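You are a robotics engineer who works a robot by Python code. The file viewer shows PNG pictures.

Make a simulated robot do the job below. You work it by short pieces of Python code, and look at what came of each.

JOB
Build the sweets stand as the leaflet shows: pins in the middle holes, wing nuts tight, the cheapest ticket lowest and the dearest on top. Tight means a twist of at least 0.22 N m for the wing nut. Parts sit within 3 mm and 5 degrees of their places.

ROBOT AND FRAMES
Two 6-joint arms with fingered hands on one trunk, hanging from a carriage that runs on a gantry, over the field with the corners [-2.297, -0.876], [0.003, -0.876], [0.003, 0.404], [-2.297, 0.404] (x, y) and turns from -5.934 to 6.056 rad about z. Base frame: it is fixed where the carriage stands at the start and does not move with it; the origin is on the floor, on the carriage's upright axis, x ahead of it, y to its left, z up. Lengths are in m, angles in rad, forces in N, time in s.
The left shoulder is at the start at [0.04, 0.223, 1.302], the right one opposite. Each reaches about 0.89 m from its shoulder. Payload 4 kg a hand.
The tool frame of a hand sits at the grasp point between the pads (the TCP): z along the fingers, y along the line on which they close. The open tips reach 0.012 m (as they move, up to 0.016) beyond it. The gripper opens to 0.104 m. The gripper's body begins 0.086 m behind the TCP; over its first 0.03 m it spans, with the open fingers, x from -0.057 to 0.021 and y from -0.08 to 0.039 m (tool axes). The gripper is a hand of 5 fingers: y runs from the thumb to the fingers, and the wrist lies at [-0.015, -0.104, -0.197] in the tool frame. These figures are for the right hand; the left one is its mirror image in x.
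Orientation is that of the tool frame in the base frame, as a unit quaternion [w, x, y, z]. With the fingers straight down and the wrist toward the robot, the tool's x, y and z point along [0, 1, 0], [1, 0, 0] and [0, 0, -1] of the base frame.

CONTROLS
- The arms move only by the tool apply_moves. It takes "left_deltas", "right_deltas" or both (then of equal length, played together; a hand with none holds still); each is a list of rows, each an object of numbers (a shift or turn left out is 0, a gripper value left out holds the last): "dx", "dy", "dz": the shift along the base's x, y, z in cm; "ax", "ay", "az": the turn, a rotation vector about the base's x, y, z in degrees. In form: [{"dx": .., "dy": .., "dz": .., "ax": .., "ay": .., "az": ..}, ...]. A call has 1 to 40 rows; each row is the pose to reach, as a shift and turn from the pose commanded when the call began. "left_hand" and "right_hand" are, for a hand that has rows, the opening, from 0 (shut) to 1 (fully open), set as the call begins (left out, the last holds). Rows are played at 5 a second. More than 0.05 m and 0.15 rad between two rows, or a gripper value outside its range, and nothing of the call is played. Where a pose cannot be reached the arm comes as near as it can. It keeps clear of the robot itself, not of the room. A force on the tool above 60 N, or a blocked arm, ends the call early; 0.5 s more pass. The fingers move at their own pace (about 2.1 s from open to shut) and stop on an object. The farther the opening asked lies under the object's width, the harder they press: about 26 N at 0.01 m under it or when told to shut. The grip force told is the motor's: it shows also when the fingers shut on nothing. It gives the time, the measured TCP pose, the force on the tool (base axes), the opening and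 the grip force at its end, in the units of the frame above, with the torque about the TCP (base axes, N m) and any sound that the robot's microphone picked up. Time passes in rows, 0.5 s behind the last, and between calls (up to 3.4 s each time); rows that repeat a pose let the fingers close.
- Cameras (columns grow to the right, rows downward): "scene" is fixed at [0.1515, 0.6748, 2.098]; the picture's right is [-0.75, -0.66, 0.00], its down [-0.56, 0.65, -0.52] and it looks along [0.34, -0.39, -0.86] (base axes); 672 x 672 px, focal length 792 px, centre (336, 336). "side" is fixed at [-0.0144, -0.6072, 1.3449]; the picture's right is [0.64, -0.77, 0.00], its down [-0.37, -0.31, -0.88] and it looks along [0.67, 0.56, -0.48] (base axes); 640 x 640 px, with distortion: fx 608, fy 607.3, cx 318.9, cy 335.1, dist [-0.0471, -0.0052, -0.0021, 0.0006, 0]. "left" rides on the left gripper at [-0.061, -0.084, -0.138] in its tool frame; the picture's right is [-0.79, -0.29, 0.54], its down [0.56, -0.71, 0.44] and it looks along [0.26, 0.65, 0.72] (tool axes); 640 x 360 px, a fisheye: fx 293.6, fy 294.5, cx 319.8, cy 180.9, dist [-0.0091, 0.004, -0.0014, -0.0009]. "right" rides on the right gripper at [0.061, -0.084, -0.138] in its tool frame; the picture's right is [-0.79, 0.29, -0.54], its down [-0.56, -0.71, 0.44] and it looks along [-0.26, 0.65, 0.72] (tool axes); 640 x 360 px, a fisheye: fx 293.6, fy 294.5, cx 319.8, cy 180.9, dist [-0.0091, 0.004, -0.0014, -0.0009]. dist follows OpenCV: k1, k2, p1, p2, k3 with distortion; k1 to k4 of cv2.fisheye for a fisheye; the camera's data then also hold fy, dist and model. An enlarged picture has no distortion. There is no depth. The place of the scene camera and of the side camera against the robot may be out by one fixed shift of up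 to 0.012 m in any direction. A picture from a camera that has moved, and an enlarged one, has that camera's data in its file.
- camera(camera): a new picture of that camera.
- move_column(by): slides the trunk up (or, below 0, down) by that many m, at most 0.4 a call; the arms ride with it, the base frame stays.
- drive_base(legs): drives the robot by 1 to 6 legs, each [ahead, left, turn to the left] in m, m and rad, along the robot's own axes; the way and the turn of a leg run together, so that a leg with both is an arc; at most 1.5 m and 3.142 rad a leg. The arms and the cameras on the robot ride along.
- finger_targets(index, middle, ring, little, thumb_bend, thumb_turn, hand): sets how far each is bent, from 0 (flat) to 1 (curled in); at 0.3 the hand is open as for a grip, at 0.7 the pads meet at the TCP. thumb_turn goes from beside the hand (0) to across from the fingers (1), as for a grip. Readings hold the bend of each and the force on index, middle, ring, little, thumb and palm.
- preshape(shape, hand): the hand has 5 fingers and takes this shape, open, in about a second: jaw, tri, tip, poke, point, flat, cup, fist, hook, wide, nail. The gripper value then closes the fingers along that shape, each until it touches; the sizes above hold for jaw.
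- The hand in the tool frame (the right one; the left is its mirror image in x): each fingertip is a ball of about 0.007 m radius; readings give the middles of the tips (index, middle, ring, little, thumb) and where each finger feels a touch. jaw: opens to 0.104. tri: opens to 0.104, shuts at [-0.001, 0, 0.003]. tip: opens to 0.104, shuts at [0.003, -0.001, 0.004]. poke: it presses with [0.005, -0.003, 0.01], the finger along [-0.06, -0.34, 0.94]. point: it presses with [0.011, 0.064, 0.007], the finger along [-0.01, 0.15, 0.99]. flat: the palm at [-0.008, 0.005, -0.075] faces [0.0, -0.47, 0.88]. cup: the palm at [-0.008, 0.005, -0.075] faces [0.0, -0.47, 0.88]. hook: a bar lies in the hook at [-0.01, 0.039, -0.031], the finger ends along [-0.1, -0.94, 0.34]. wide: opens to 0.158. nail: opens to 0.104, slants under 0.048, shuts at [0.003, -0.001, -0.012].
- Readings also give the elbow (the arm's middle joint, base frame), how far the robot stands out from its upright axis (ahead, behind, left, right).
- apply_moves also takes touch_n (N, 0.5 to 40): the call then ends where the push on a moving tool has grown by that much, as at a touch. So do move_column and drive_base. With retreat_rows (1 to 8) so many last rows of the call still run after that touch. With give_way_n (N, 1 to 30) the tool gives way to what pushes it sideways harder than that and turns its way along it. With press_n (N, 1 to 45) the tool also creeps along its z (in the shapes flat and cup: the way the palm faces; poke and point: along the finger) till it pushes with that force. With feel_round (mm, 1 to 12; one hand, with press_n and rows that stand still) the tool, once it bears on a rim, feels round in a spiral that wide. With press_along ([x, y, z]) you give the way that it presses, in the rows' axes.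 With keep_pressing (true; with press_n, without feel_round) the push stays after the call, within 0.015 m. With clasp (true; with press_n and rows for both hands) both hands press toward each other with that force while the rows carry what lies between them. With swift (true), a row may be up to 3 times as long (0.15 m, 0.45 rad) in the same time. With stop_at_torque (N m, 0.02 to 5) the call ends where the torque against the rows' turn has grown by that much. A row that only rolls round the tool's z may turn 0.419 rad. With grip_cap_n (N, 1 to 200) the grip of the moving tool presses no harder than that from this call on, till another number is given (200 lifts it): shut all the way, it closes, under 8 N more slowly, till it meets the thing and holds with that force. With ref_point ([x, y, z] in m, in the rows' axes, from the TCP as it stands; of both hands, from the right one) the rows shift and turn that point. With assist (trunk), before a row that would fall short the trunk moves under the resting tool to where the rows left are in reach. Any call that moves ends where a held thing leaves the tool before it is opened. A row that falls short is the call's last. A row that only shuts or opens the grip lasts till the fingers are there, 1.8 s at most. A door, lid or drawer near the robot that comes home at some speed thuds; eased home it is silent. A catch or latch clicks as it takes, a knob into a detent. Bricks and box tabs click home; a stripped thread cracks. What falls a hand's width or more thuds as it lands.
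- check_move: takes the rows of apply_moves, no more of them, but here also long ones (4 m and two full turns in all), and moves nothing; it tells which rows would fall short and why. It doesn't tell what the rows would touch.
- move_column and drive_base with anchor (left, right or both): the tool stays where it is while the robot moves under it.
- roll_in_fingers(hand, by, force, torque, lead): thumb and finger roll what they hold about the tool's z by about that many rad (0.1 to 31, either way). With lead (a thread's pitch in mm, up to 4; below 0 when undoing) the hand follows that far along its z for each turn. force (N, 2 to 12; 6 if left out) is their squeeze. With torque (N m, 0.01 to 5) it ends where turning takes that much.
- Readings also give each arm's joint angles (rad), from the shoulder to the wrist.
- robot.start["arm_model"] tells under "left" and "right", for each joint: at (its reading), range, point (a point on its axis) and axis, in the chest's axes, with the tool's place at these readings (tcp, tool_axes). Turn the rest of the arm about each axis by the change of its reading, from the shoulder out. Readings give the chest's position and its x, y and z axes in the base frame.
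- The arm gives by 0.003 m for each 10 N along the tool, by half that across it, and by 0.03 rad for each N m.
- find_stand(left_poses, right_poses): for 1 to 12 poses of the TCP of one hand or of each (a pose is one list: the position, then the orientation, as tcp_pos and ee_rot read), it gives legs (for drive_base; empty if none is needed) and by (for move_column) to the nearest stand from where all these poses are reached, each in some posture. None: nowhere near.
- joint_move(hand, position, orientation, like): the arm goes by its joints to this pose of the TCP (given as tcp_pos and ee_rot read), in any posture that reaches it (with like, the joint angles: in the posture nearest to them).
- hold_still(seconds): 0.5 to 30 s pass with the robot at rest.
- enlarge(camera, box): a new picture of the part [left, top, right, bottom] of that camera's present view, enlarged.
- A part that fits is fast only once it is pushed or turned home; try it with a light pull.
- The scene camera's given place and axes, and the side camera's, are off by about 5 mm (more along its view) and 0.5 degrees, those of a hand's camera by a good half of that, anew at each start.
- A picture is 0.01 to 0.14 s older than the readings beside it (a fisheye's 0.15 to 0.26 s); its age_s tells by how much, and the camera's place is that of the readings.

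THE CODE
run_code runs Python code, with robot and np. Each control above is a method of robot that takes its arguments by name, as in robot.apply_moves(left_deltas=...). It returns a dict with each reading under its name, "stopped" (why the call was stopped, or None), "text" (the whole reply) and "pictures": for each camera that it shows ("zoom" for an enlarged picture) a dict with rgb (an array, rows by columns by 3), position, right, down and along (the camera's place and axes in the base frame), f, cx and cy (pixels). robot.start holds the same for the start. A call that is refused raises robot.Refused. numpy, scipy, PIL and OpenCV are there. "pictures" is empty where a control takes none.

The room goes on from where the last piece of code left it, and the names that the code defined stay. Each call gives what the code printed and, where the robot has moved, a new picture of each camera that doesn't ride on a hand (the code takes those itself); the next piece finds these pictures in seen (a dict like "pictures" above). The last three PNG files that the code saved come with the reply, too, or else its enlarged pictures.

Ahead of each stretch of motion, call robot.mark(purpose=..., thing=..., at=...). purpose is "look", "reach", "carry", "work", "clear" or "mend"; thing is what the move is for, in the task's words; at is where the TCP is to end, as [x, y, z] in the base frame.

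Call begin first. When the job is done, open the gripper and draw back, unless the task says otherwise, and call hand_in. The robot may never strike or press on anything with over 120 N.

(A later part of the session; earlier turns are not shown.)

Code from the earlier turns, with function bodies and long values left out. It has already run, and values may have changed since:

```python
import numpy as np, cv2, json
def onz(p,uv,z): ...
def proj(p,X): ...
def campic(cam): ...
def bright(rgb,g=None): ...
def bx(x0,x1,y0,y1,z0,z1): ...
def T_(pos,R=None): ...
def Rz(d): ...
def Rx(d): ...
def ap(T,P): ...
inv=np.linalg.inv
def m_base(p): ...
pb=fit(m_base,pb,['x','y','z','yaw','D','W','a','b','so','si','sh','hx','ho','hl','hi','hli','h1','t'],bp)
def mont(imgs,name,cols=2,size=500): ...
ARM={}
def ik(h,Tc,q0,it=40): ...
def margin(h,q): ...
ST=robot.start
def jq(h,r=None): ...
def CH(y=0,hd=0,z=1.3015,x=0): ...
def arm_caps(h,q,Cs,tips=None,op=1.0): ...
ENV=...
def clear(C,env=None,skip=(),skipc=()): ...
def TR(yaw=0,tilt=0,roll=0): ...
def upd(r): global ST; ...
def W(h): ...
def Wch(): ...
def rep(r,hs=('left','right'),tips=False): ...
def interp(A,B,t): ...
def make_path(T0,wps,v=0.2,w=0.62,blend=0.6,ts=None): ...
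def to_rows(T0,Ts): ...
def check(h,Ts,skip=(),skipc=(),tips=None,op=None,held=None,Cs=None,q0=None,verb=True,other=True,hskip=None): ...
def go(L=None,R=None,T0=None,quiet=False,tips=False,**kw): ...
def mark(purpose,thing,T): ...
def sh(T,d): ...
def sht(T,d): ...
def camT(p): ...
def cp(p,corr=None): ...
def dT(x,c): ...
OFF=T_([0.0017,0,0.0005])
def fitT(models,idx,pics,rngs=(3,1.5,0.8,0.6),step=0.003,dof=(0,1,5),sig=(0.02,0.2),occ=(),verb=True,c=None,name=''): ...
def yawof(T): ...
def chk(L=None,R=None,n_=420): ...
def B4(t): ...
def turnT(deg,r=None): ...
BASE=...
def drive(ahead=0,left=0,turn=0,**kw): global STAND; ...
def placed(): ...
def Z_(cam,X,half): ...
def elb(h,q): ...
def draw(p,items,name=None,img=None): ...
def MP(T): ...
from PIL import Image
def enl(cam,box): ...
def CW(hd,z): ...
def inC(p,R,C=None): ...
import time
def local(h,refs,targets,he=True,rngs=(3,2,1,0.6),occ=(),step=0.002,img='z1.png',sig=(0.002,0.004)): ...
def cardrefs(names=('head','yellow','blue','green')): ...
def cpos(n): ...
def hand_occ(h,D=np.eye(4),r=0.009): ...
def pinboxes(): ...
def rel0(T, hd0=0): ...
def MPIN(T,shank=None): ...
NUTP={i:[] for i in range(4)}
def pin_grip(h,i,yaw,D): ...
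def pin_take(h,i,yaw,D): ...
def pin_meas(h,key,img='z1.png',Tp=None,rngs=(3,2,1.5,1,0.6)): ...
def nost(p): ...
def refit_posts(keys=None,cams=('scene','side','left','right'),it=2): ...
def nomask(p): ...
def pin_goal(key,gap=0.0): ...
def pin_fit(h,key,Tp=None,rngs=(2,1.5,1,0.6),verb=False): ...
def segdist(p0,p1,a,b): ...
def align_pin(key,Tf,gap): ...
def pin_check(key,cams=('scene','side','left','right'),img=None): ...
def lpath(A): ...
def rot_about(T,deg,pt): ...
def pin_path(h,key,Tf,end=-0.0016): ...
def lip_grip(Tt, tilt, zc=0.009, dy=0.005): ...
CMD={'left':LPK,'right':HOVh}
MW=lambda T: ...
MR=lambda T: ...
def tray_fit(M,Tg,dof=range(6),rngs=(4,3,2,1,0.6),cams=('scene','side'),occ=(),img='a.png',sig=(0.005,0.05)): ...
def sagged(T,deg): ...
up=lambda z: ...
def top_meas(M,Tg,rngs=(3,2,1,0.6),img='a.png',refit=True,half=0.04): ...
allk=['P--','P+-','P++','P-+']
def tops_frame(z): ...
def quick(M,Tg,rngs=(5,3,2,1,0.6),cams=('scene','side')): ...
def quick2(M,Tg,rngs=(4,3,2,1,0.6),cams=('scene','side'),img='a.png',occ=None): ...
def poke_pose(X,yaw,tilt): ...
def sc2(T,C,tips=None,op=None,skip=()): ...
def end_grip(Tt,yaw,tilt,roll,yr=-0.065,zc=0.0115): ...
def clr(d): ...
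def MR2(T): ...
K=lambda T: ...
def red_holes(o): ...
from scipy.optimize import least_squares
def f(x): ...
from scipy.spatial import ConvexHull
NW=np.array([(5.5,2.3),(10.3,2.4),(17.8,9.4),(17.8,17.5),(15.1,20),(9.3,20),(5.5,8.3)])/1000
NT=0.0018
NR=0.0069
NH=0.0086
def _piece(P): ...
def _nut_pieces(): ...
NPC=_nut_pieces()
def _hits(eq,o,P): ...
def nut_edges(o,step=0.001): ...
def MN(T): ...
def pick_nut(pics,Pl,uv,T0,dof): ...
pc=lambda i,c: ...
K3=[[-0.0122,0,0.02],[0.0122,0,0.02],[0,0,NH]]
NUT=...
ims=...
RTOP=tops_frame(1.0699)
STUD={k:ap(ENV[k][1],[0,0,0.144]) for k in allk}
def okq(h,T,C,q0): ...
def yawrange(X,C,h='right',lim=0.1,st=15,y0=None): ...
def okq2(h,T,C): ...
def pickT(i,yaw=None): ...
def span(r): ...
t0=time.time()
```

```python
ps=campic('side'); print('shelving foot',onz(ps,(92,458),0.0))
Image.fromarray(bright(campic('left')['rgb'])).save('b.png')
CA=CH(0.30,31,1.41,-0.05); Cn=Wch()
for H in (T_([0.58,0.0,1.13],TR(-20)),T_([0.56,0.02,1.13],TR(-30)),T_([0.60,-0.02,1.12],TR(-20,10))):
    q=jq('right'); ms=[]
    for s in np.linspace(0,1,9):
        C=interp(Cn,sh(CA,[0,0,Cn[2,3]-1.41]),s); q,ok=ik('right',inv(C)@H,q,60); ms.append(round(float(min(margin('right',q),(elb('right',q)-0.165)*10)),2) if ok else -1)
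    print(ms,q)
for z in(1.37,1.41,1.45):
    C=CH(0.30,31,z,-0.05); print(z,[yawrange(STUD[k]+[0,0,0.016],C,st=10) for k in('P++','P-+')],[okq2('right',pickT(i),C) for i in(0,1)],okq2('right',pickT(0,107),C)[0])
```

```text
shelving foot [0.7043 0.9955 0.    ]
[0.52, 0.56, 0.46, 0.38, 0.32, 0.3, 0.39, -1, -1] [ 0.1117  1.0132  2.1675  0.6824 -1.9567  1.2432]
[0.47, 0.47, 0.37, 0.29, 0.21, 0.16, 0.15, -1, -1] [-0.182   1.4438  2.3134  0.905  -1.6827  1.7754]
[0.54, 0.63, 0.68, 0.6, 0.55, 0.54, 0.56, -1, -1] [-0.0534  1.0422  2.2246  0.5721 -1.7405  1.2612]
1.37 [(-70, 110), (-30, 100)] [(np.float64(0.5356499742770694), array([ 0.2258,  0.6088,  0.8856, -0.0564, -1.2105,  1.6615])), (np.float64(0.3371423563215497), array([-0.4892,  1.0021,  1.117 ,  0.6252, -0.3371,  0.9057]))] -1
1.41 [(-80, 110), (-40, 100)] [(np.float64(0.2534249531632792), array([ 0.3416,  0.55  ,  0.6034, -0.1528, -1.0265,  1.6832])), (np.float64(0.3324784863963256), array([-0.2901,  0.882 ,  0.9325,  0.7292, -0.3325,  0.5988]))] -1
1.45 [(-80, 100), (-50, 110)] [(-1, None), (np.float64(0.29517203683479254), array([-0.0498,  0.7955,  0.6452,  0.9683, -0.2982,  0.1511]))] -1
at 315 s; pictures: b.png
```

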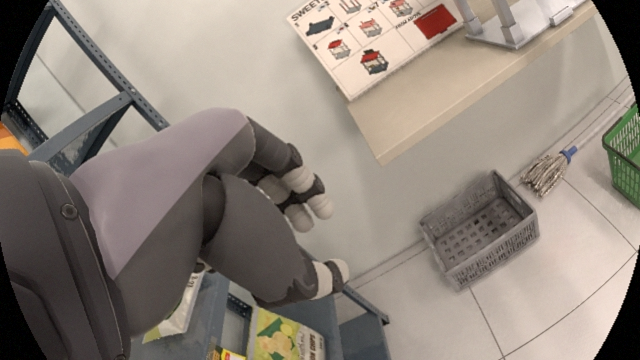

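```python
ENV['shelving']=([bx(-0.5,0.72,0.93,1.4,0,2)],np.eye(4))
CA=CH(0.30,31,Cn[2,3],-0.05); N0=sh(pickT(0),[0,0,0.03])
for H in (T_([0.56,-0.07,1.05],TR(-25,18)),T_([0.55,-0.07,1.02],TR(-30,15)),T_([0.58,-0.05,1.08],TR(-25,20)),T_([0.54,-0.08,1.0],TR(-35,10))):
    q=jq('right'); ms=[]; cl=9
    for s in np.linspace(0,1,9):
        C=interp(Cn,CA,s); q,ok=ik('right',inv(C)@H,q,60); ms.append(round(float(min(margin('right',q),(elb('right',q)-0.165)*10)),2) if ok else -1); cl=min(cl,clear(arm_caps('right',q,C,op=0.5))[0])
    print(ms,cl); check('right',make_path(H,[sh(N0,[0,0,0.05]),N0,pickT(0)]),Cs=CA,q0=q,op=0.5,other=False,skip=('nut1','table'))
```

```text
[0.62, 0.71, 0.82, 0.87, 0.77, 0.65, -1, -1, -1] -0.0176
  IK fails at row 0 of 13 [ 0.5618 -0.071   1.046 ] [-0.7851  1.4157  2.185   0.1377 -1.1996  2.0001]
[0.6, 0.69, 0.78, 0.84, 0.8, 0.7, 0.58, -1, -1] -0.0159
  IK fails at row 0 of 12 [ 0.5523 -0.0712  1.0163] [-0.4791  0.9601  2.0875  0.0548 -1.4155  1.5815]
[0.58, 0.66, 0.76, 0.84, 0.78, 0.66, 0.53, -1, -1] -0.0121
  IK fails at row 0 of 13 [ 0.5813 -0.0515  1.0752] [-0.4704  1.0932  2.1755  0.0945 -1.4106  1.6032]
[0.61, 0.69, 0.79, 0.77, 0.73, 0.71, 0.62, -1, -1] 0.0048
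  IK fails at row 0 of 11 [ 0.5431 -0.081   0.9964] [-0.491   0.9884  2.0757  0.1972 -1.4469  1.6395]
at 315 s; pictures: none, as the robot has not moved
```

```python
ENV.pop('nut1',None)
def tip_tips(w): return [[0.0062,0.007+w/2,0.004],[-0.01,-0.005,-0.05],[-0.026,-0.007,-0.056],[-0.042,-0.01,-0.062],[0.003,-0.007-w/2,0.003]]
def pick_eval(i,yaw,C,w):
    T=pickT(i,yaw); m,q=okq2('right',T,C)
    if m<0: return None
    c=min(clear(arm_caps('right',q,sh(C,[0,0,d]),tip_tips(w)),skip=('table',),skipc=('t0','t4') if d==0 else ())[:2] for d in(0,0.06,0.12,0.18,0.24,0.3))
    return round(float(m),2),c[0],c[1]
for cx,cy,hd in((-0.05,0.37,18),(0,0.37,20),(-0.03,0.34,22)):
    print((cx,cy,hd),{z:[yawrange(STUD[k]+[0,0,0.016],CH(cy,hd,z,cx),st=10) for k in('P++','P-+','P+-','P--')] for z in(1.42,1.55)})
    for z in(1.15,1.25,1.3):
        C=CH(cy,hd,z,cx); print('   ',z,pick_eval(0,17,C,0.02),pick_eval(1,-17,C,0.05),pick_eval(1,73,C,0.02))
for cx,cy,hd in((-0.05,0.17,18),(0,0.17,20),(-0.03,0.20,12),(-0.03,0.14,20)):
    print((cx,cy,hd),{z:[yawrange(STUD[k]+[0,0,0.016],CH(cy,hd,z,cx),st=10) for k in('P+-','P--')] for z in(1.42,1.55)})
    for z in(1.15,1.25,1.3):
        C=CH(cy,hd,z,cx); print('   ',z,pick_eval(2,-10,C,0.05),pick_eval(2,80,C,0.02),pick_eval(3,3,C,0.05))
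```

```text
(-0.05, 0.37, 18) {1.42: [(-70, 80), (-60, 90), (-90, 60), (-60, 100)], 1.55: [(-50, 60), (-100, 120), (-70, 40), (-100, 110)]}
    1.15 (0.94, 0.0441, 'red') None None
    1.25 (0.74, 0.0469, 'red') (0.68, -0.0086, 'rack') None
    1.3 (0.54, 0.0508, 'red') (0.67, -0.0086, 'rack') None
(0, 0.37, 20) {1.42: [(-80, 100), (0, 90), (-90, 90), (0, 0)], 1.55: [(-80, 90), (0, 110), (-100, 70), (-90, 120)]}
    1.15 None None None
    1.25 (0.68, 0.0445, 'red') None None
    1.3 (0.73, 0.0448, 'red') (0.39, -0.0085, 'rack') None
(-0.03, 0.34, 22) {1.42: [(-80, 100), (-10, 90), (-110, 80), (0, 0)], 1.55: [(-60, 80), (-10, 110), (-90, 60), (-90, 120)]}
    1.15 None None None
    1.25 (0.75, 0.045, 'red') None None
    1.3 (0.76, 0.0443, 'red') (0.46, -0.0085, 'rack') None
(-0.05, 0.17, 18) {1.42: [(-80, 80), (-60, 90)], 1.55: [(-50, 60), (-100, 110)]}
    1.15 None None (0.52, 0.0085, 'rack')
    1.25 (0.66, -0.0066, 'rack') None (0.55, 0.0085, 'rack')
    1.3 (0.68, -0.0066, 'rack') None (0.21, 0.0084, 'rack')
(0, 0.17, 20) {1.42: [(-80, 100), (-50, 100)], 1.55: [(-80, 90), (-80, 110)]}
    1.15 None (0.48, 0.0179, 'rack') None
    1.25 None (0.39, 0.0179, 'rack') (0.37, 0.0084, 'rack')
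    1.3 (0.38, -0.0065, 'rack') None (0.53, 0.0085, 'rack')
(-0.03, 0.2, 12) {1.42: [(-80, 80), (-70, 80)], 1.55: [(-50, 60), (-100, 110)]}
    1.15 None None (0.67, 0.0085, 'rack')
    1.25 (0.82, -0.0066, 'rack') None (0.3, 0.0085, 'rack')
    1.3 (0.78, -0.0065, 'rack') None None
(-0.03, 0.14, 20) {1.42: [(-90, 100), (-60, 90)], 1.55: [(-60, 80), (-90, 110)]}
    1.15 None (0.39, 0.0179, 'rack') None
    1.25 None (0.36, 0.0179, 'rack') (0.41, 0.0085, 'rack')
    1.3 (0.59, -0.0066, 'rack') None (0.58, 0.0084, 'rack')
at 315 s; pictures: none, as the robot has not moved
```

```python
NUT[1][2,3]=0.8063; NUT[2][2,3]=0.8063
RW,ZW=0.013,0.0142; PC=np.array([0.004,0,0.0035])   # pinch point on the wing; pinch centre in the tool
def wing_grip(N,yaw,side):
    """side=+1: the hub lies on the tool's +x side of the pinch"""
    R=TR(yaw); X=N[:3,3]+[0,0,ZW]-side*RW*R[:,0]; return T_(X-R@PC,R)
def pick_eval(T,C,w=0.02):
    m,q=okq2('right',T,C)
    if m<0: return None
    c=min(clear(arm_caps('right',q,sh(C,[0,0,d]),tip_tips(w)),skip=('table',),skipc=('t0','t4') if d==0 else ())[:2] for d in(0,0.06,0.12,0.18,0.24,0.3))
    return round(float(m),2),c[0],c[1]
for cx,cy,hd in((-0.02,0.16,20),(-0.04,0.15,18),(-0.02,0.16,14),(-0.05,0.13,22)):
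    print((cx,cy,hd),{z:[yawrange(STUD[k]+[0,0,0.016],CH(cy,hd,z,cx),st=10) for k in('P+-','P--')] for z in(1.42,1.5,1.58)})
    for z in(1.15,1.22,1.3,1.37):
        C=CH(cy,hd,z,cx); print('   ',z,pick_eval(wing_grip(NUT[0],17.3,1),C),pick_eval(wing_grip(NUT[1],73,-1),C),pick_eval(wing_grip(NUT[2],80,-1),C))
```

```text
(-0.02, 0.16, 20) {1.42: [(-100, 100), (-60, 90)], 1.5: [(-80, 90), (-70, 100)], 1.58: [(-60, 70), (-100, 120)]}
    1.15 (0.68, 0.0502, 'yellow') (0.69, 0.0203, 'rack') (0.45, 0.0203, 'rack')
    1.22 (0.81, 0.0502, 'yellow') (0.84, 0.0203, 'rack') (0.42, 0.0203, 'rack')
    1.3 (0.98, 0.0502, 'yellow') (0.76, 0.0203, 'rack') None
    1.37 (0.83, 0.0502, 'yellow') (0.62, 0.0203, 'rack') None
(-0.04, 0.15, 18) {1.42: [(-80, 90), (-60, 90)], 1.5: [(-70, 80), (-80, 100)], 1.58: [(-50, 60), (-110, 120)]}
    1.15 (0.64, 0.0502, 'yellow') (0.63, 0.0203, 'rack') (0.28, 0.0203, 'rack')
    1.22 (0.79, 0.0502, 'yellow') (0.63, 0.0203, 'rack') (0.32, 0.0203, 'rack')
    1.3 (0.88, 0.0502, 'yellow') (0.64, 0.0204, 'rack') None
    1.37 (0.79, 0.0502, 'yellow') (0.46, 0.0203, 'rack') None
(-0.02, 0.16, 14) {1.42: [(-80, 90), (-10, 80)], 1.5: [(-70, 80), (-10, 100)], 1.58: [(-50, 60), (-10, 120)]}
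    1.15 (0.58, 0.0502, 'yellow') (0.52, 0.0203, 'rack') (0.23, 0.0203, 'rack')
    1.22 (0.75, 0.0502, 'yellow') (0.55, 0.0203, 'rack') (0.29, 0.0203, 'rack')
    1.3 (0.82, 0.0502, 'yellow') (0.58, 0.0203, 'rack') None
    1.37 (0.76, 0.0502, 'yellow') (0.49, 0.0203, 'rack') None
(-0.05, 0.13, 22) {1.42: [(-80, 90), (-60, 90)], 1.5: [(-70, 80), (-80, 110)], 1.58: [(-50, 60), (-100, 130)]}
    1.15 (0.69, 0.0502, 'yellow') (0.85, 0.0203, 'rack') (0.45, 0.0203, 'rack')
    1.22 (0.83, 0.0502, 'yellow') (0.78, 0.0203, 'rack') (0.43, 0.0203, 'rack')
    1.3 (0.94, 0.0502, 'yellow') (0.74, 0.0203, 'rack') None
    1.37 (0.82, 0.0502, 'yellow') (0.56, 0.0203, 'rack') None
at 315 s; pictures: none, as the robot has not moved
```

```python
Cn=Wch(); CB=CH(0.14,22,Cn[2,3],-0.04)
def leg_to(Ct):
    Cn=Wch(); h0=yawof(Cn); dh=np.radians(yawof(Ct)-h0); d=Rz(-h0)@(Ct[:3,3]-Cn[:3,3])
    if abs(dh)<1e-3: return d[0],d[1],0.0
    V=np.array([[np.sin(dh),-(1-np.cos(dh))],[1-np.cos(dh),np.sin(dh)]])/dh; v=np.linalg.solve(V,d[:2]); return float(v[0]),float(v[1]),float(np.degrees(dh))
print(leg_to(CB),Rz(-yawof(Cn))@(CB[:3,3]-Cn[:3,3]))
G0=wing_grip(NUT[0],17.3,1); HV=sh(G0,[0,0,0.05]); HVrel=T_(Cn[:3,3],Rz(yawof(Cn)))@inv(CB)@HV; print(HVrel[:3,3])
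T0=CMD['right']; a=sh(T0,[-0.002,0,0.035]); b=interp(T0,HVrel,0.25); b[:3,3]=[0.45,0.11,1.10]
P=make_path(T0,[(a,0.08),b,HVrel],v=0.22)
q=check('right',P[3:],op=0.3); print(chk(R=P))
print([clear(arm_caps('right',q,interp(Cn,CB,s),tip_tips(0.1)))[:2] for s in np.linspace(0,1,7)],[clear(arm_caps('left',jq('left'),interp(Cn,CB,s),op=0.3))[:2] for s in(0,0.5,1)])
print([yawrange(STUD[k]+[0,0,0.016],CB,st=10) for k in('P+-','P--')])
q1=okq2('right',G0,CB)[1]; S0=wing_grip(T_(STUD['P+-']+[0,0,0.015]),80,1)
check('right',make_path(G0,[sh(G0,[0,0,0.05]),T_([0.70,-0.08,1.1],TR(55)),S0]),Cs=CB,q0=q1,tips=tip_tips(0.004),other=False,skip=('table',))
```

```text
(0.07893987522188269, -0.257322022496677, 22.02708550599938) [ 0.1259 -0.236   0.    ]
[ 0.3589 -0.122   0.8669]
  right 13 rows; margin 0.29 maxdq 0.14 clear (0.0192, 'red', 't0', 0) self (0.3191, 'upper', 'wh', 0) held (9,) q [ 0.16  0.55  1.41  0.54 -0.95  0.  ]
  check_move: every row is in reach
True
[(0.1007, 'table'), (0.066, 'table'), (0.0569, 'table'), (0.057, 'table'), (0.0571, 'table'), (0.0572, 'table'), (0.0572, 'table')] [(0.1842, 'shelving'), (0.2424, 'shelving'), (0.3008, 'table')]
[(-90, 100), (-40, 90)]
  right 14 rows; margin 0.25 maxdq 0.12 clear (0.0222, 'P+-', 't0', 12) self (9,) held (9,) q [ 1.05  0.38  0.95  0.83 -1.75 -1.05]
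at 315 s; pictures: scene, side
```

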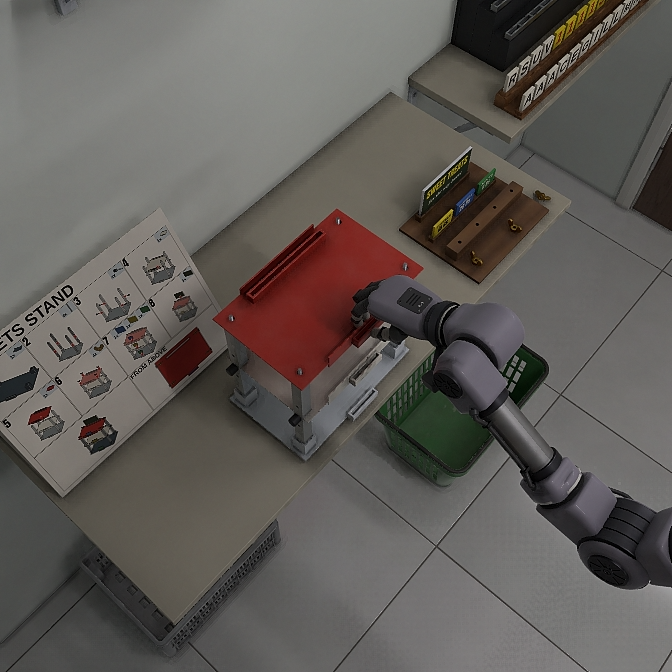

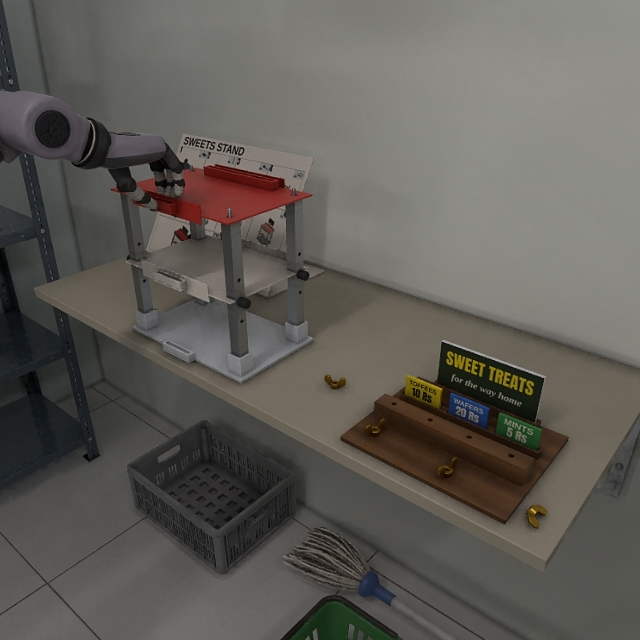

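```python
import inspect
print(Wch()); print(OFF)
for T in P: print(np.round(T[:3,3],3), round(yawof(T),1))
print(leg_to(CB))
print(ST['text'])
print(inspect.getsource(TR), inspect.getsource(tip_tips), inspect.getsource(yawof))
print(PC,RW,ZW)
```

```text
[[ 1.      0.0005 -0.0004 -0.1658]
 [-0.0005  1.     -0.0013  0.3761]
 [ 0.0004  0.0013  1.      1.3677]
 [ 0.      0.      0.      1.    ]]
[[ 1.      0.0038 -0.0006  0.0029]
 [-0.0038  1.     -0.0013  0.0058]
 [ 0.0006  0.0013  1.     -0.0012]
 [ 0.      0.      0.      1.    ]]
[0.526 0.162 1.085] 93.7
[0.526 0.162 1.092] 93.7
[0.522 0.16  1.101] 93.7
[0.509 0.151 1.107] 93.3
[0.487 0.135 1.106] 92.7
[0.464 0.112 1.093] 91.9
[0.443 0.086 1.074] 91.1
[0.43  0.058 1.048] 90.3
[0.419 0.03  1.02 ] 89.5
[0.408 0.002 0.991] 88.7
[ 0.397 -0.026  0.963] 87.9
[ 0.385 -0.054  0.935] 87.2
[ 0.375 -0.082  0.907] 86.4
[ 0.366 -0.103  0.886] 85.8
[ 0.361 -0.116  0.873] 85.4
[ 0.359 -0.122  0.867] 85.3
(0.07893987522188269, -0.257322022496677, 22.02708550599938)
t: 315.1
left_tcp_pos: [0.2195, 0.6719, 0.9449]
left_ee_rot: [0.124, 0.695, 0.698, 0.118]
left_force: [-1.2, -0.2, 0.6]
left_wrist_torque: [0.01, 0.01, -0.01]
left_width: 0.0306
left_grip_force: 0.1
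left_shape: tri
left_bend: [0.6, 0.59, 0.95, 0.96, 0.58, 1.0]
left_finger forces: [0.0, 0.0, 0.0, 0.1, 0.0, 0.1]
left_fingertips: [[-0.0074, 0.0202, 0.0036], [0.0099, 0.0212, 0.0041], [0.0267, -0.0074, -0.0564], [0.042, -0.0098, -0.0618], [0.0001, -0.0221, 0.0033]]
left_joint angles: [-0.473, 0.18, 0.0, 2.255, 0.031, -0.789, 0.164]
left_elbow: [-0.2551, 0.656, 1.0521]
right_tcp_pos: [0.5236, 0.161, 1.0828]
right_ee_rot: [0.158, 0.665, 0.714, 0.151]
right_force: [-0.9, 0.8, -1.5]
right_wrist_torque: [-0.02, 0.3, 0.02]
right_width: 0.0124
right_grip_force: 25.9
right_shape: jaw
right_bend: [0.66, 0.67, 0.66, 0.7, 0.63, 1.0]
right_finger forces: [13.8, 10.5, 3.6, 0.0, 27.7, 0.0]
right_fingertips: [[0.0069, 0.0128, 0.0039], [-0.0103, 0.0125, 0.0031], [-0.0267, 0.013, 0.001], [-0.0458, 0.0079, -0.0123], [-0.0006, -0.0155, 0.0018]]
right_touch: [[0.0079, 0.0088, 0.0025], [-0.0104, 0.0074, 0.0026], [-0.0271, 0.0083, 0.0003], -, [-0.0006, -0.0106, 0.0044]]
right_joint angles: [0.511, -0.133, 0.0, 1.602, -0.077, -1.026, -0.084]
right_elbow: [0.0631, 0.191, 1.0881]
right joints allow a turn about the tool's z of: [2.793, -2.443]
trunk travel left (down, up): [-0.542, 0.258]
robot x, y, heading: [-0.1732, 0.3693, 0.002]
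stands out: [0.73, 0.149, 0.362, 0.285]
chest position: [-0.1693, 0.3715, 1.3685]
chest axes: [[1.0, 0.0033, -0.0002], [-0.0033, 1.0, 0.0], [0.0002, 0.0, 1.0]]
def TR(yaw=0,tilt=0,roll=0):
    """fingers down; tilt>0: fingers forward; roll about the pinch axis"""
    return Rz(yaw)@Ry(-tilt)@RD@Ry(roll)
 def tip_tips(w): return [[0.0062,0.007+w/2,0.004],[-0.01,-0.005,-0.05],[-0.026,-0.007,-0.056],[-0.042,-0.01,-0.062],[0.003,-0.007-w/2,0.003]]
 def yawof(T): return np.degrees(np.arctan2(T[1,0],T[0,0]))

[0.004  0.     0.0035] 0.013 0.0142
at 315 s; pictures: none, as the robot has not moved
```

```python
mark('clear','red top',HVrel)
go(R=[T0],T0=CMD,right_hand=0.3)
go(R=P,T0=CMD)
```

```text
t 316.5 stopped: None
  right [0.5283 0.1623 1.0805] F [-0.6, 0.0, 0.1] M [0.0, 0.0, 0.02] w 0.0317 grip 0.1 jaw ff [0.0, 0.0, 0.1, 0.1, 0.0, 0.0]
   right joints allow a turn about the tool's z of: [2.793, -2.443]
t 320.2 stopped: None
  right [ 0.361  -0.1223  0.867 ] F [-0.8, 0.0, -0.2] M [0.0, 0.0, -0.03] w 0.032 grip 0.0 jaw ff [0.0, 0.0, 0.1, 0.0, 0.0, 0.1]
   right joints allow a turn about the tool's z of: [2.269, -1.222]
at 320 s; pictures: scene, side
```

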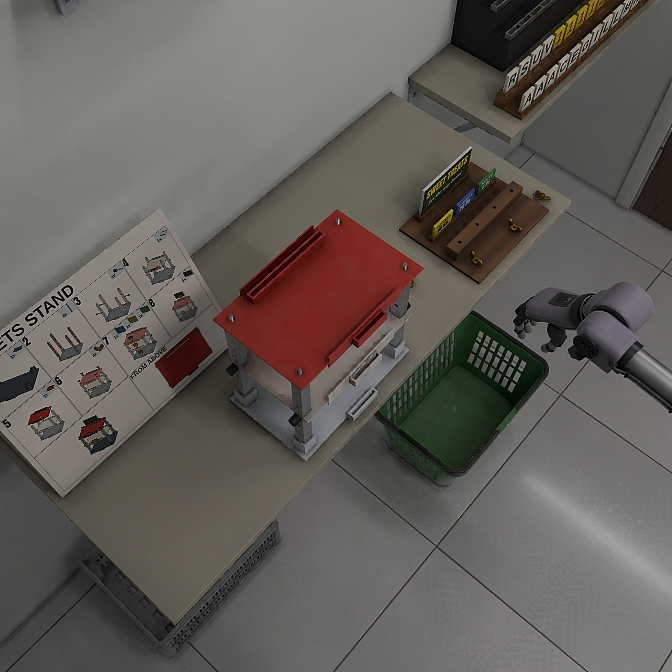

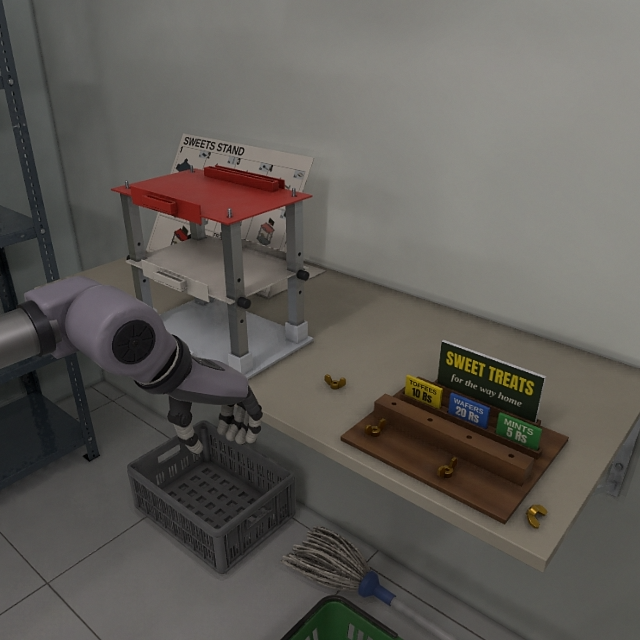

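```python
mark('reach','wing nut',HV)
r=upd(robot.preshape(shape='tip',hand='right')); rep(r,['right'],True)
lg=leg_to(CB); print(lg)
drive(*lg)
print(Wch()); print(W('right'))
```

```text
t 321.1 stopped: None
  right [ 0.3608 -0.1223  0.8672] F [-0.1, 0.1, -0.1] M [-0.02, 0.01, 0.02] w 0.1017 grip 0.0 tip ff [0.0, 0.1, 0.1, 0.1, 0.0, 0.0]
   tips [[0.0112, 0.0566, 0.0041], [-0.0099, -0.0038, -0.044], [-0.0262, -0.0069, -0.053], [-0.0417, -0.0091, -0.0554], [0.0006, -0.0592, 0.0019]] bend [0.32, 0.91, 0.93, 0.92, 0.3, 0.98]
(0.07884112827246126, -0.2573025851568451, 22.02710054394048)
t 323.3 stopped: None
  left [0.21   0.5659 0.9445] F [-0.1, 0.3, -0.5] M [0.03, 0.0, 0.0] w 0.0306 grip 0.1 tri ff [0.1, 0.1, 0.0, 0.0, 0.0, 0.0]
  right [ 0.6341 -0.124   0.8668] F [0.3, 0.3, 0.5] M [-0.02, 0.03, 0.0] w 0.1022 grip 0.0 tip ff [0.0, 0.1, 0.0, 0.0, 0.0, 0.1]
  odo [-0.0422, 0.1349, 0.387] chest [-0.0428, 0.1363, 1.3684] yaw 22.22
[[ 0.9271 -0.3747 -0.0009 -0.0401]
 [ 0.3747  0.9271 -0.0011  0.1404]
 [ 0.0012  0.0007  1.      1.3673]
 [ 0.      0.      0.      1.    ]]
[[-0.3024  0.9532  0.0038  0.6341]
 [ 0.9532  0.3024 -0.0011 -0.124 ]
 [-0.0022  0.0033 -1.      0.8668]
 [ 0.      0.      0.      1.    ]]
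at 323 s; pictures: scene, side
```

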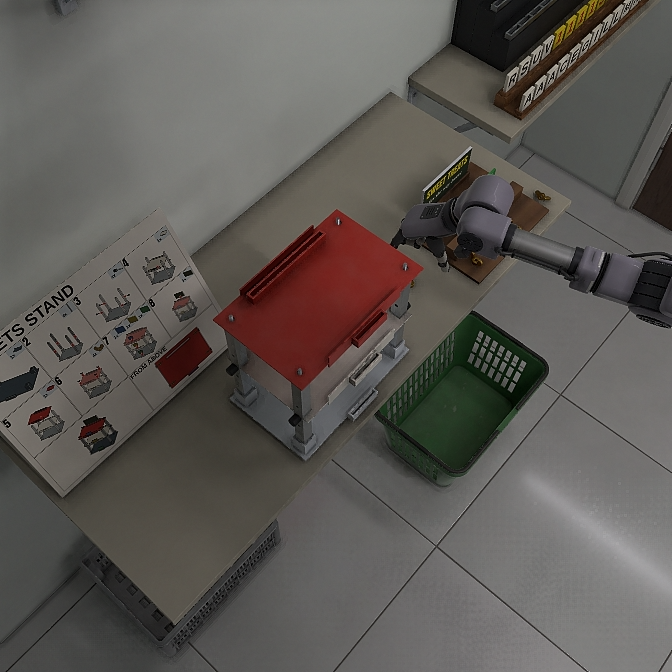

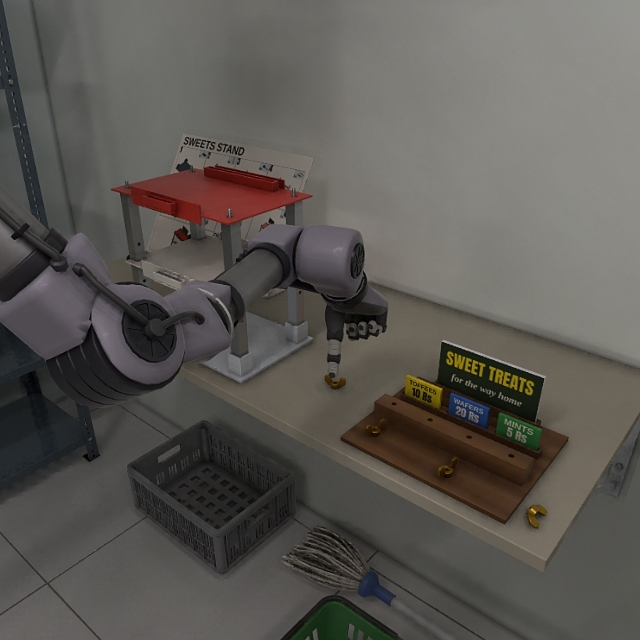

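```python
p=campic('right'); p['st']=ST
z=Z_('right',NUT[0][:3,3]+[0,0,0.01],0.04); nomask(z)
mont([p['rgb'],draw(z,[MN(NUT[0])])],'z1.png',2,640)
```

```text
at 323 s; pictures: z1.png
```

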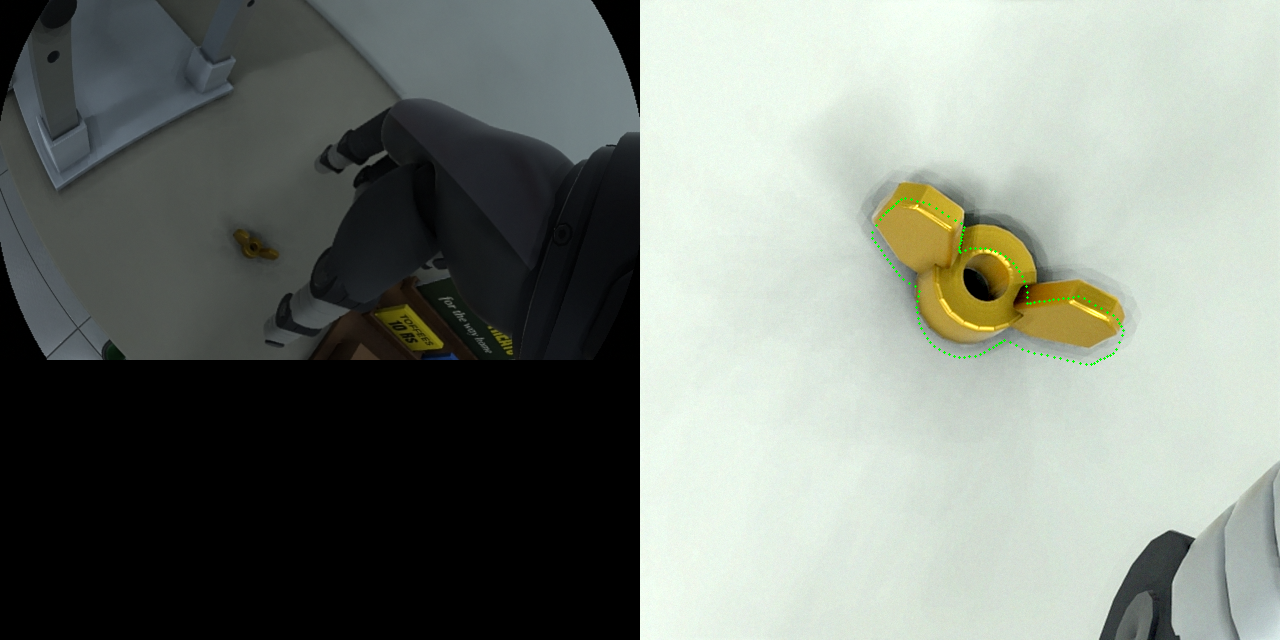

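```python
refs=placed()+[ENV['base']] if False else None
print(list(ENV.keys()))
```

```text
['table', 'wall', 'table2', 'shelving', 'leaflet', 'rack', 'head', 'yellow', 'blue', 'green', 'base', 'P+-', 'P--', 'P++', 'P-+', 'pinP--', 'pinP-+', 'pinP+-', 'pinP++', 'white', 'red']
at 323 s; pictures: none, as the robot has not moved
```

```python
refs=[m_base(pb)]+[MP(ENV[k][1]) for k in allk]
D=local('right',refs,[(ap(ENV['P--'][1],[0,0,0.0]) if False else [0.557,0.034,0.83],0.05),([0.697,0.036,0.83],0.05)],he=False,img='z2.png')
print(D)
z=nomask(Z_('right',NUT[0][:3,3]+[0,0,0.01],0.03))
N0=D@NUT[0]
N=fitT([MN(N0)],[0],[z],rngs=(4,3,2,1,0.6),step=0.001,dof=(0,1,5))
print(N[:3,3],yawof(N), (inv(D)@N)[:3,3])
N2=fitT([MN(N)],[0],[z],rngs=(1,0.6),step=0.001,dof=(0,1,2,5))
print(N2[:3,3])
mont([draw(z,[MN(N)]),draw(z,[MN(N2)])],'z1.png',2,640)
```

```text
locate right d mm [-1.51 -2.25 -1.1 ] deg [ 0.25 -0.13  0.13] n 361 med 0.06
[[ 1.      0.0022  0.0023 -0.0006]
 [-0.0022  1.      0.0044 -0.001 ]
 [-0.0023 -0.0044  1.      0.0019]
 [ 0.      0.      0.      1.    ]]
  fit  d mm [0.23 0.38 0.  ] deg [0.   0.   0.32] n [90] med 0.08 in 0.94
[ 0.6294 -0.1072  0.8001] -72.54635942359054 [ 0.6284 -0.1084  0.7992]
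  fit  d mm [ 0.33 -0.09 -0.7 ] deg [0.   0.   0.07] n [88] med 0.08 in 0.95
[ 0.6297 -0.1073  0.7994]
at 323 s; pictures: z2.png, z1.png
```

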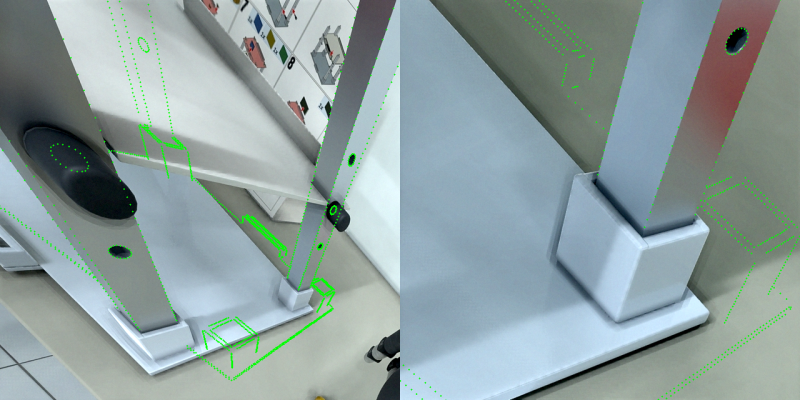

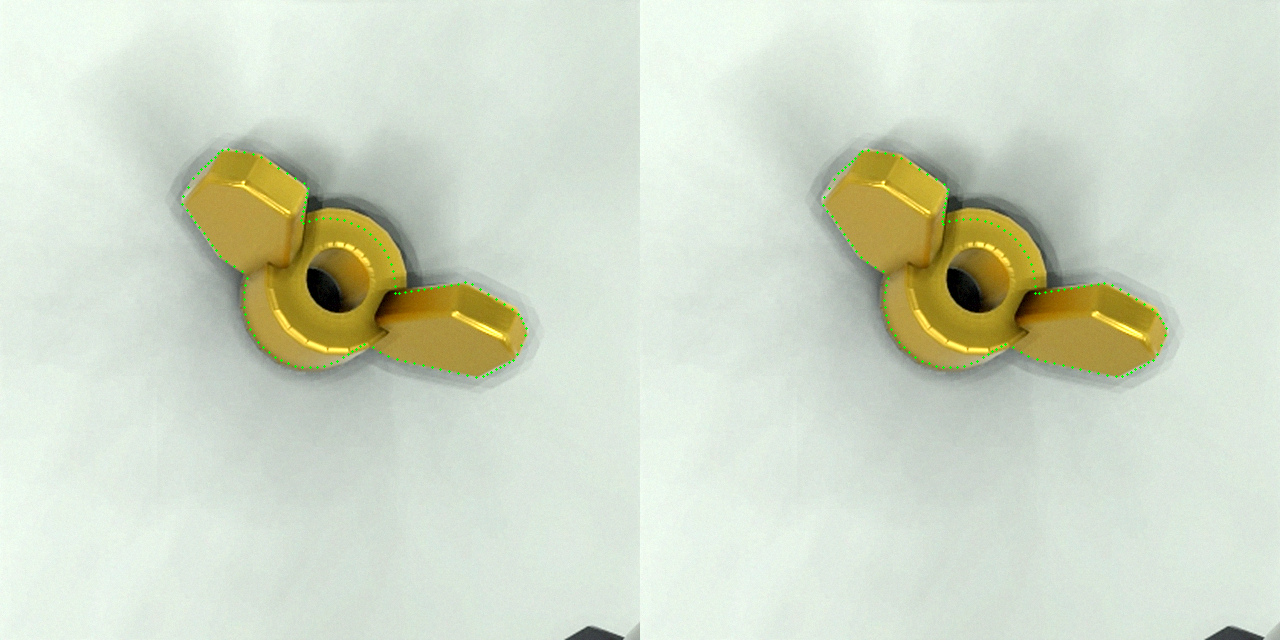

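```python
print(m_base(pb)[1][:3,3], BASE[:3,3], ENV['base'][1][:3,3])
MB=(m_base(pb)[0],)+tuple(ENV['base'][1:2])+tuple(m_base(pb)[2:])
Nw=N.copy(); Nw[:3,3]=(N[:3,3]+N2[:3,3])/2
G=wing_grip(Nw,yawof(Nw)+90,1); print(G)
T0=W('right')
P=make_path(T0,[(sh(G,[0,0,0.015]) if False else T_(G[:3,3]+[0,0,0.015],G[:3,:3]),0.05),(G,0.03)],v=0.05)
print(len(P)); check('right',P,tips=tip_tips(0.022)); chk(R=P)
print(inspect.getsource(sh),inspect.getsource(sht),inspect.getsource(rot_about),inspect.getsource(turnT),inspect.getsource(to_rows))
```

```text
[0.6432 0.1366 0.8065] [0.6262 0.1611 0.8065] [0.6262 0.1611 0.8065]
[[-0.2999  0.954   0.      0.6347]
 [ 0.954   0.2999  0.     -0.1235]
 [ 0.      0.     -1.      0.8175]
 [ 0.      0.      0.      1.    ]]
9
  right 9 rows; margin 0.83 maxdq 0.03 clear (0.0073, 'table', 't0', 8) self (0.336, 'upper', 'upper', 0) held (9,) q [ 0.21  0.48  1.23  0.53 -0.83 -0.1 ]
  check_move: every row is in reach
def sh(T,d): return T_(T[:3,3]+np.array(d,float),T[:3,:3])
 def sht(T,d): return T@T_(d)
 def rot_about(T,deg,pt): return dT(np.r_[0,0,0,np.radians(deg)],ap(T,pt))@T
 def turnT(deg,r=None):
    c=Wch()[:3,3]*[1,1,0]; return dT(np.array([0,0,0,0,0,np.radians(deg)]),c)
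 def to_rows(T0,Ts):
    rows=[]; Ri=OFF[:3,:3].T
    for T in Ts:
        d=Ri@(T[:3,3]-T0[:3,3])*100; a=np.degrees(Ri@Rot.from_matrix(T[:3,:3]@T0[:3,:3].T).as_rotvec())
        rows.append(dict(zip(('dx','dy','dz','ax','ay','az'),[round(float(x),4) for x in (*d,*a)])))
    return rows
at 323 s; pictures: scene, side
```

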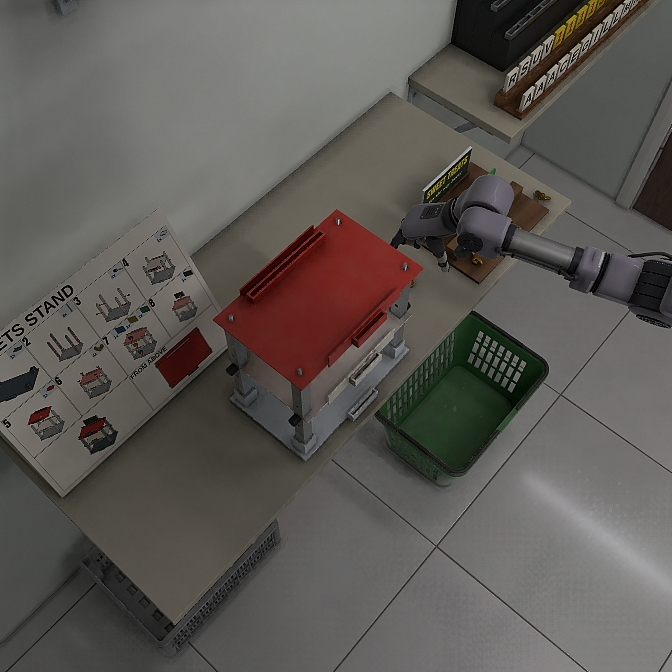

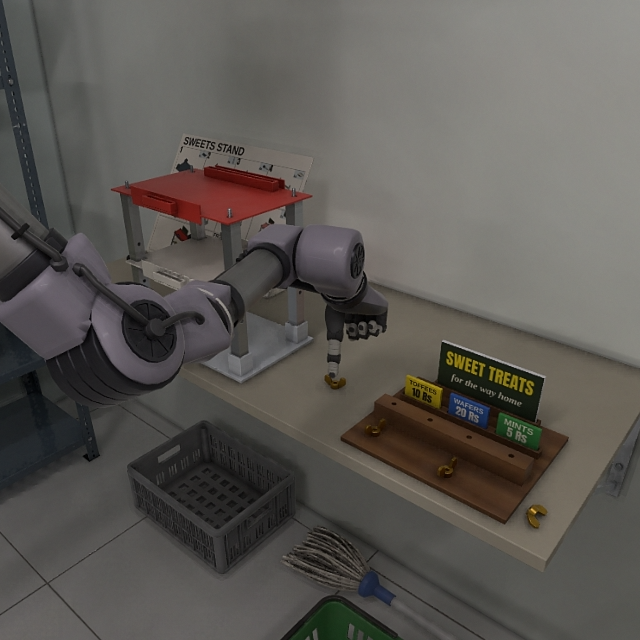

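```python
mark('reach','wing nut',G)
go(R=P,T0={'right':T0},right_hand=0.14,tips=True); CMD['right']=P[-1]
z=nomask(Z_('right',Nw[:3,3]+[0,0,0.012],0.035))
zs=nomask(Z_('side',NUT[0][:3,3]+[0,0,0.012],0.04))
Nn=fitT([MN(Nw)],[0],[z],rngs=(3,2,1,0.6),step=0.001,dof=(0,1,5),occ=hand_occ('right'))
print(inv(W('right'))@Nn)
mont([draw(z,[MN(Nn)]),bright(zs['rgb'])],'z1.png',2,640)
```

```text
t 326.0 stopped: None
  right [ 0.6342 -0.1227  0.8162] F [0.0, 0.0, 0.0] M [0.03, -0.02, 0.01] w 0.0155 grip 0.0 tip ff [0.1, 0.0, 0.0, 0.0, 0.1, 0.1]
   tips [[0.0068, 0.0145, 0.0035], [-0.0094, -0.0043, -0.0473], [-0.0257, -0.0072, -0.055], [-0.0425, -0.0108, -0.0624], [0.0, -0.0147, 0.0029]] bend [0.65, 0.93, 0.95, 0.96, 0.64, 1.0]
   right joints allow a turn about the tool's z of: [1.92, -0.873]
  fit  d mm [-3.99 -0.12  0.  ] deg [0.   0.   0.25] n [90] med 0.08 in 0.89
[[-1.      0.0017  0.0002  0.0172]
 [ 0.0017  1.      0.0052 -0.0036]
 [-0.0002  0.0052 -1.      0.0163]
 [ 0.      0.      0.      1.    ]]
at 326 s; pictures: scene, side, z1.png
```

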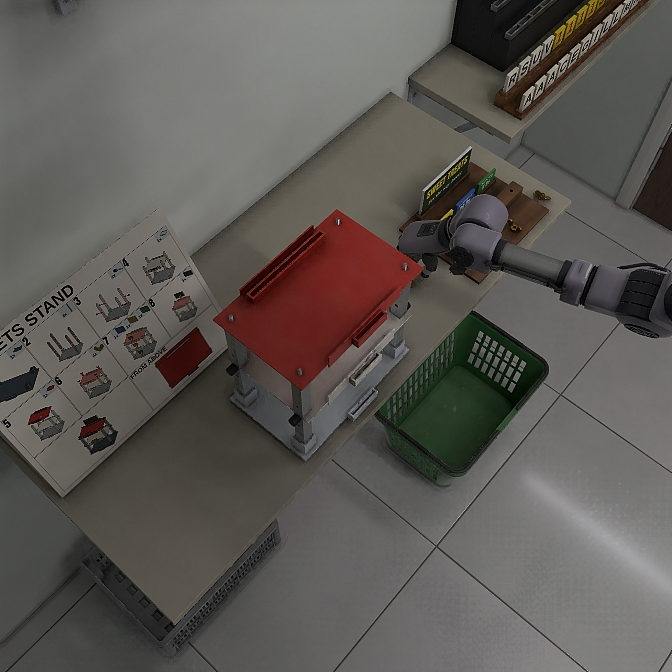

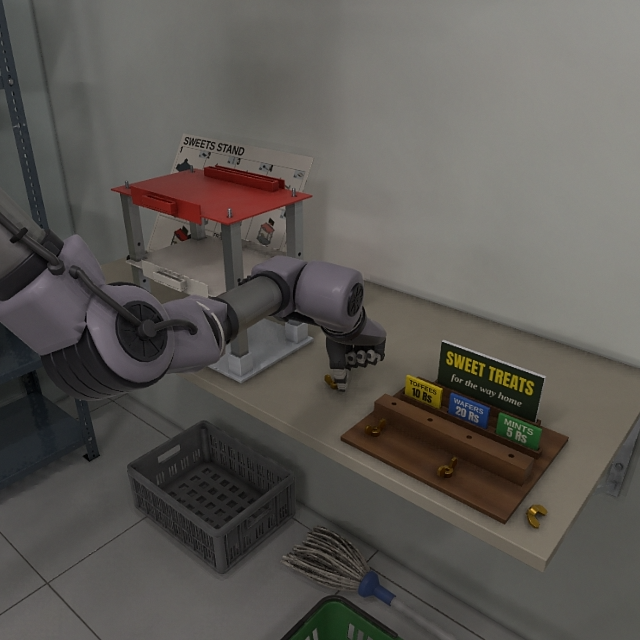

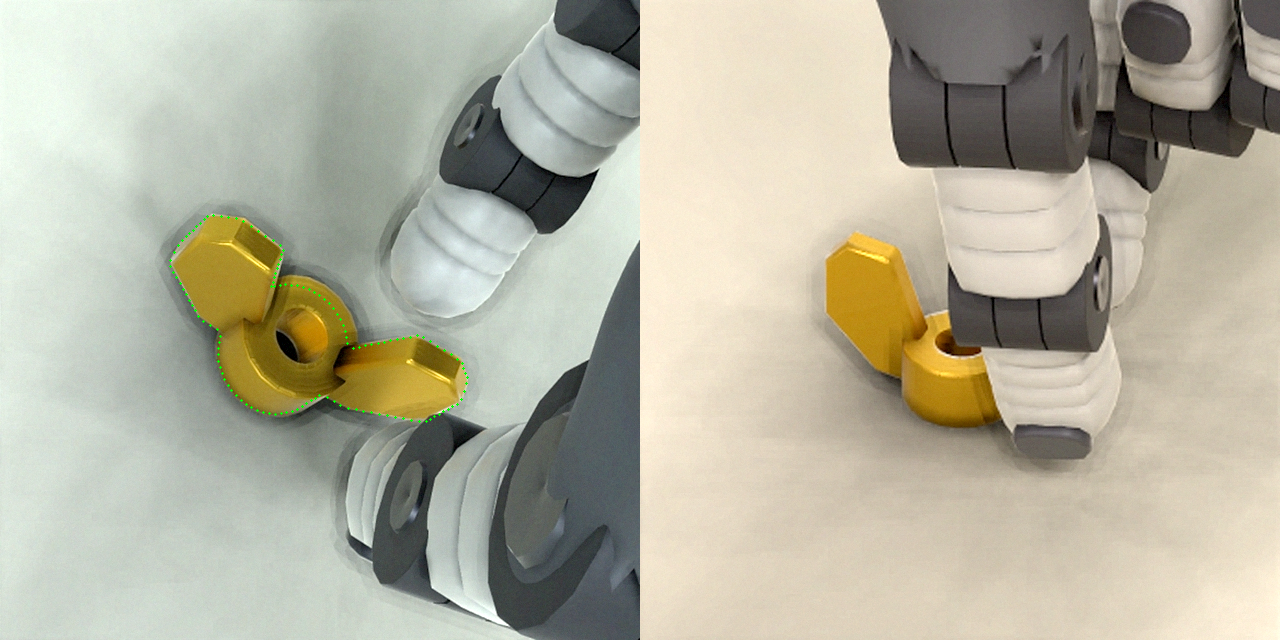

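```python
Ns=fitT([MN(NUT[0])],[0],[zs],rngs=(2,1,0.6),step=0.001,dof=(0,1,5),occ=hand_occ('right'))
N3=fitT([MN(Nn)],[0],[z],rngs=(1,0.6),step=0.001,dof=(0,1,2,5),occ=hand_occ('right'))
print((inv(W('right'))@N3)[:3,3])
def balls(p,h,img,T=None,ks=(0,4),r=0.007):
    q=cp(p); T=W(h) if T is None else T
    for k in ks:
        X=ap(T,np.array(ST[h+'_fingertips'][k])); c=proj(q,X)[0]; rr=np.linalg.norm(proj(q,X+r*q['right'])[0]-c)
        cv2.circle(img,(int(c[0]),int(c[1])),int(rr),(255,0,0),1)
    return img
mont([balls(z,'right',draw(z,[MN(N3)])),balls(zs,'right',draw(zs,[MN(Ns)]))],'z1.png',2,640)
print(inv(W('right'))@camT(cp(z)))
```

```text
fit  d mm [-0.31 -0.08  0.  ] deg [ 0.    0.   -1.68] n [42] med 0.05 in 0.91
  fit  d mm [ 0.13 -0.01 -0.23] deg [ 0.    0.   -0.05] n [85] med 0.07 in 0.92
[ 0.0172 -0.0035  0.0165]
[[-0.7878 -0.5587 -0.2592  0.0594]
 [ 0.2907 -0.7083  0.6433 -0.0869]
 [-0.543   0.4314  0.7204 -0.1399]
 [ 0.      0.      0.      1.    ]]
at 326 s; pictures: z1.png
```

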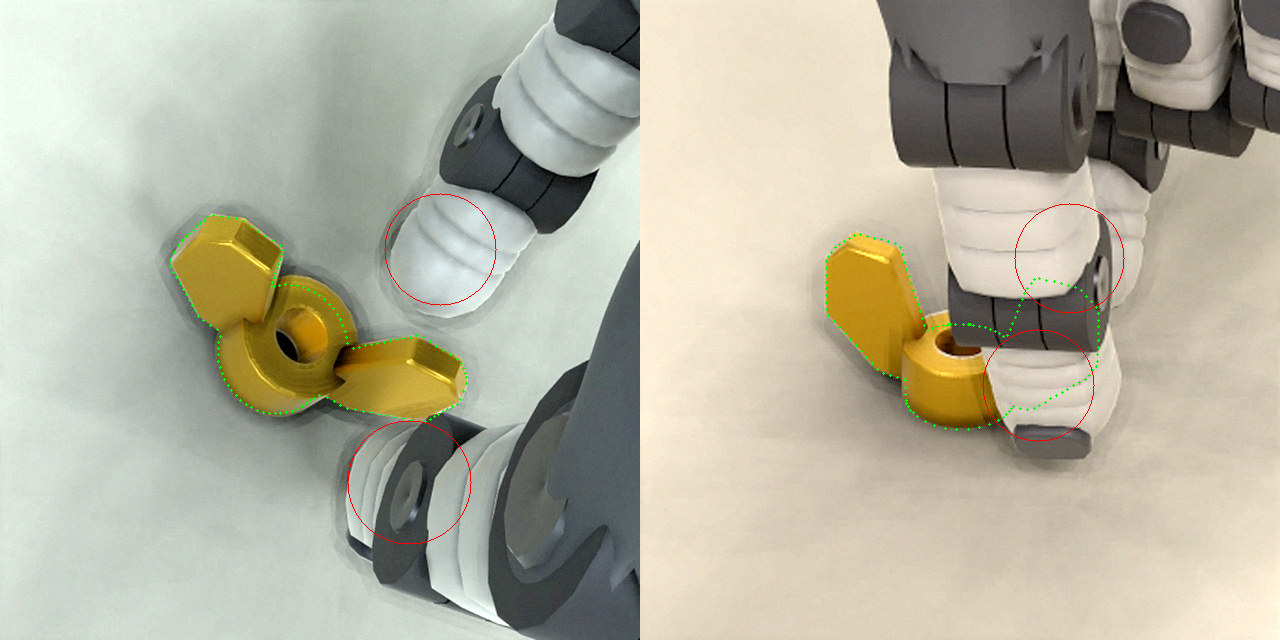

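```python
G1=sht(CMD['right'],[0,-0.0025,0])
go(R=[G1,G1,G1,G1],T0=CMD,right_hand=0.0,grip_cap_n=200,tips=True); CMD['right']=G1
print(ST['right_touch'])
z=nomask(Z_('right',Nn[:3,3]+[0,0,0.012],0.035))
zs=nomask(Z_('side',NUT[0][:3,3]+[0,0,0.012],0.04))
Nh=fitT([MN(Nn)],[0],[z],rngs=(3,2,1,0.6),step=0.001,dof=range(6),sig=(0.003,0.1),occ=hand_occ('right'))
print(inv(W('right'))@Nh)
mont([draw(z,[MN(Nh)]),bright(zs['rgb'])],'z1.png',2,640)
```

```text
t 327.3 stopped: None
  right [ 0.6329 -0.124   0.8174] F [-0.1, 0.0, 0.5] M [0.0, 0.06, 0.04] w 0.0018 grip 26.1 tip ff [0.8, 0.0, 0.0, 0.0, 1.0, 0.0]
   tips [[0.0051, -0.0059, -0.0011], [-0.0098, -0.0045, -0.0498], [-0.0258, -0.007, -0.0574], [-0.0416, -0.0103, -0.0649], [-0.0062, 0.0021, -0.0015]] bend [0.74, 0.95, 0.97, 0.98, 0.72, 1.0]
   right_touch: [[0.0005, -0.0046, -0.0042], -, -, -, [-0.0006, -0.0039, -0.0098]] | right joints allow a turn about the tool's z of: [1.92, -0.873]
[[0.0005, -0.0046, -0.0042], None, None, None, [-0.0006, -0.0039, -0.0098]]
  fit  d mm [-3.37 -2.6   0.21] deg [ 6.86 39.44 -3.93] n [15] med 0.16 in 0.81
[[-0.9484  0.0367 -0.315   0.0166]
 [-0.1565  0.8097  0.5656 -0.006 ]
 [ 0.2758  0.5857 -0.7622  0.0173]
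 [ 0.      0.      0.      1.    ]]
at 327 s; pictures: scene, side, z1.png
```

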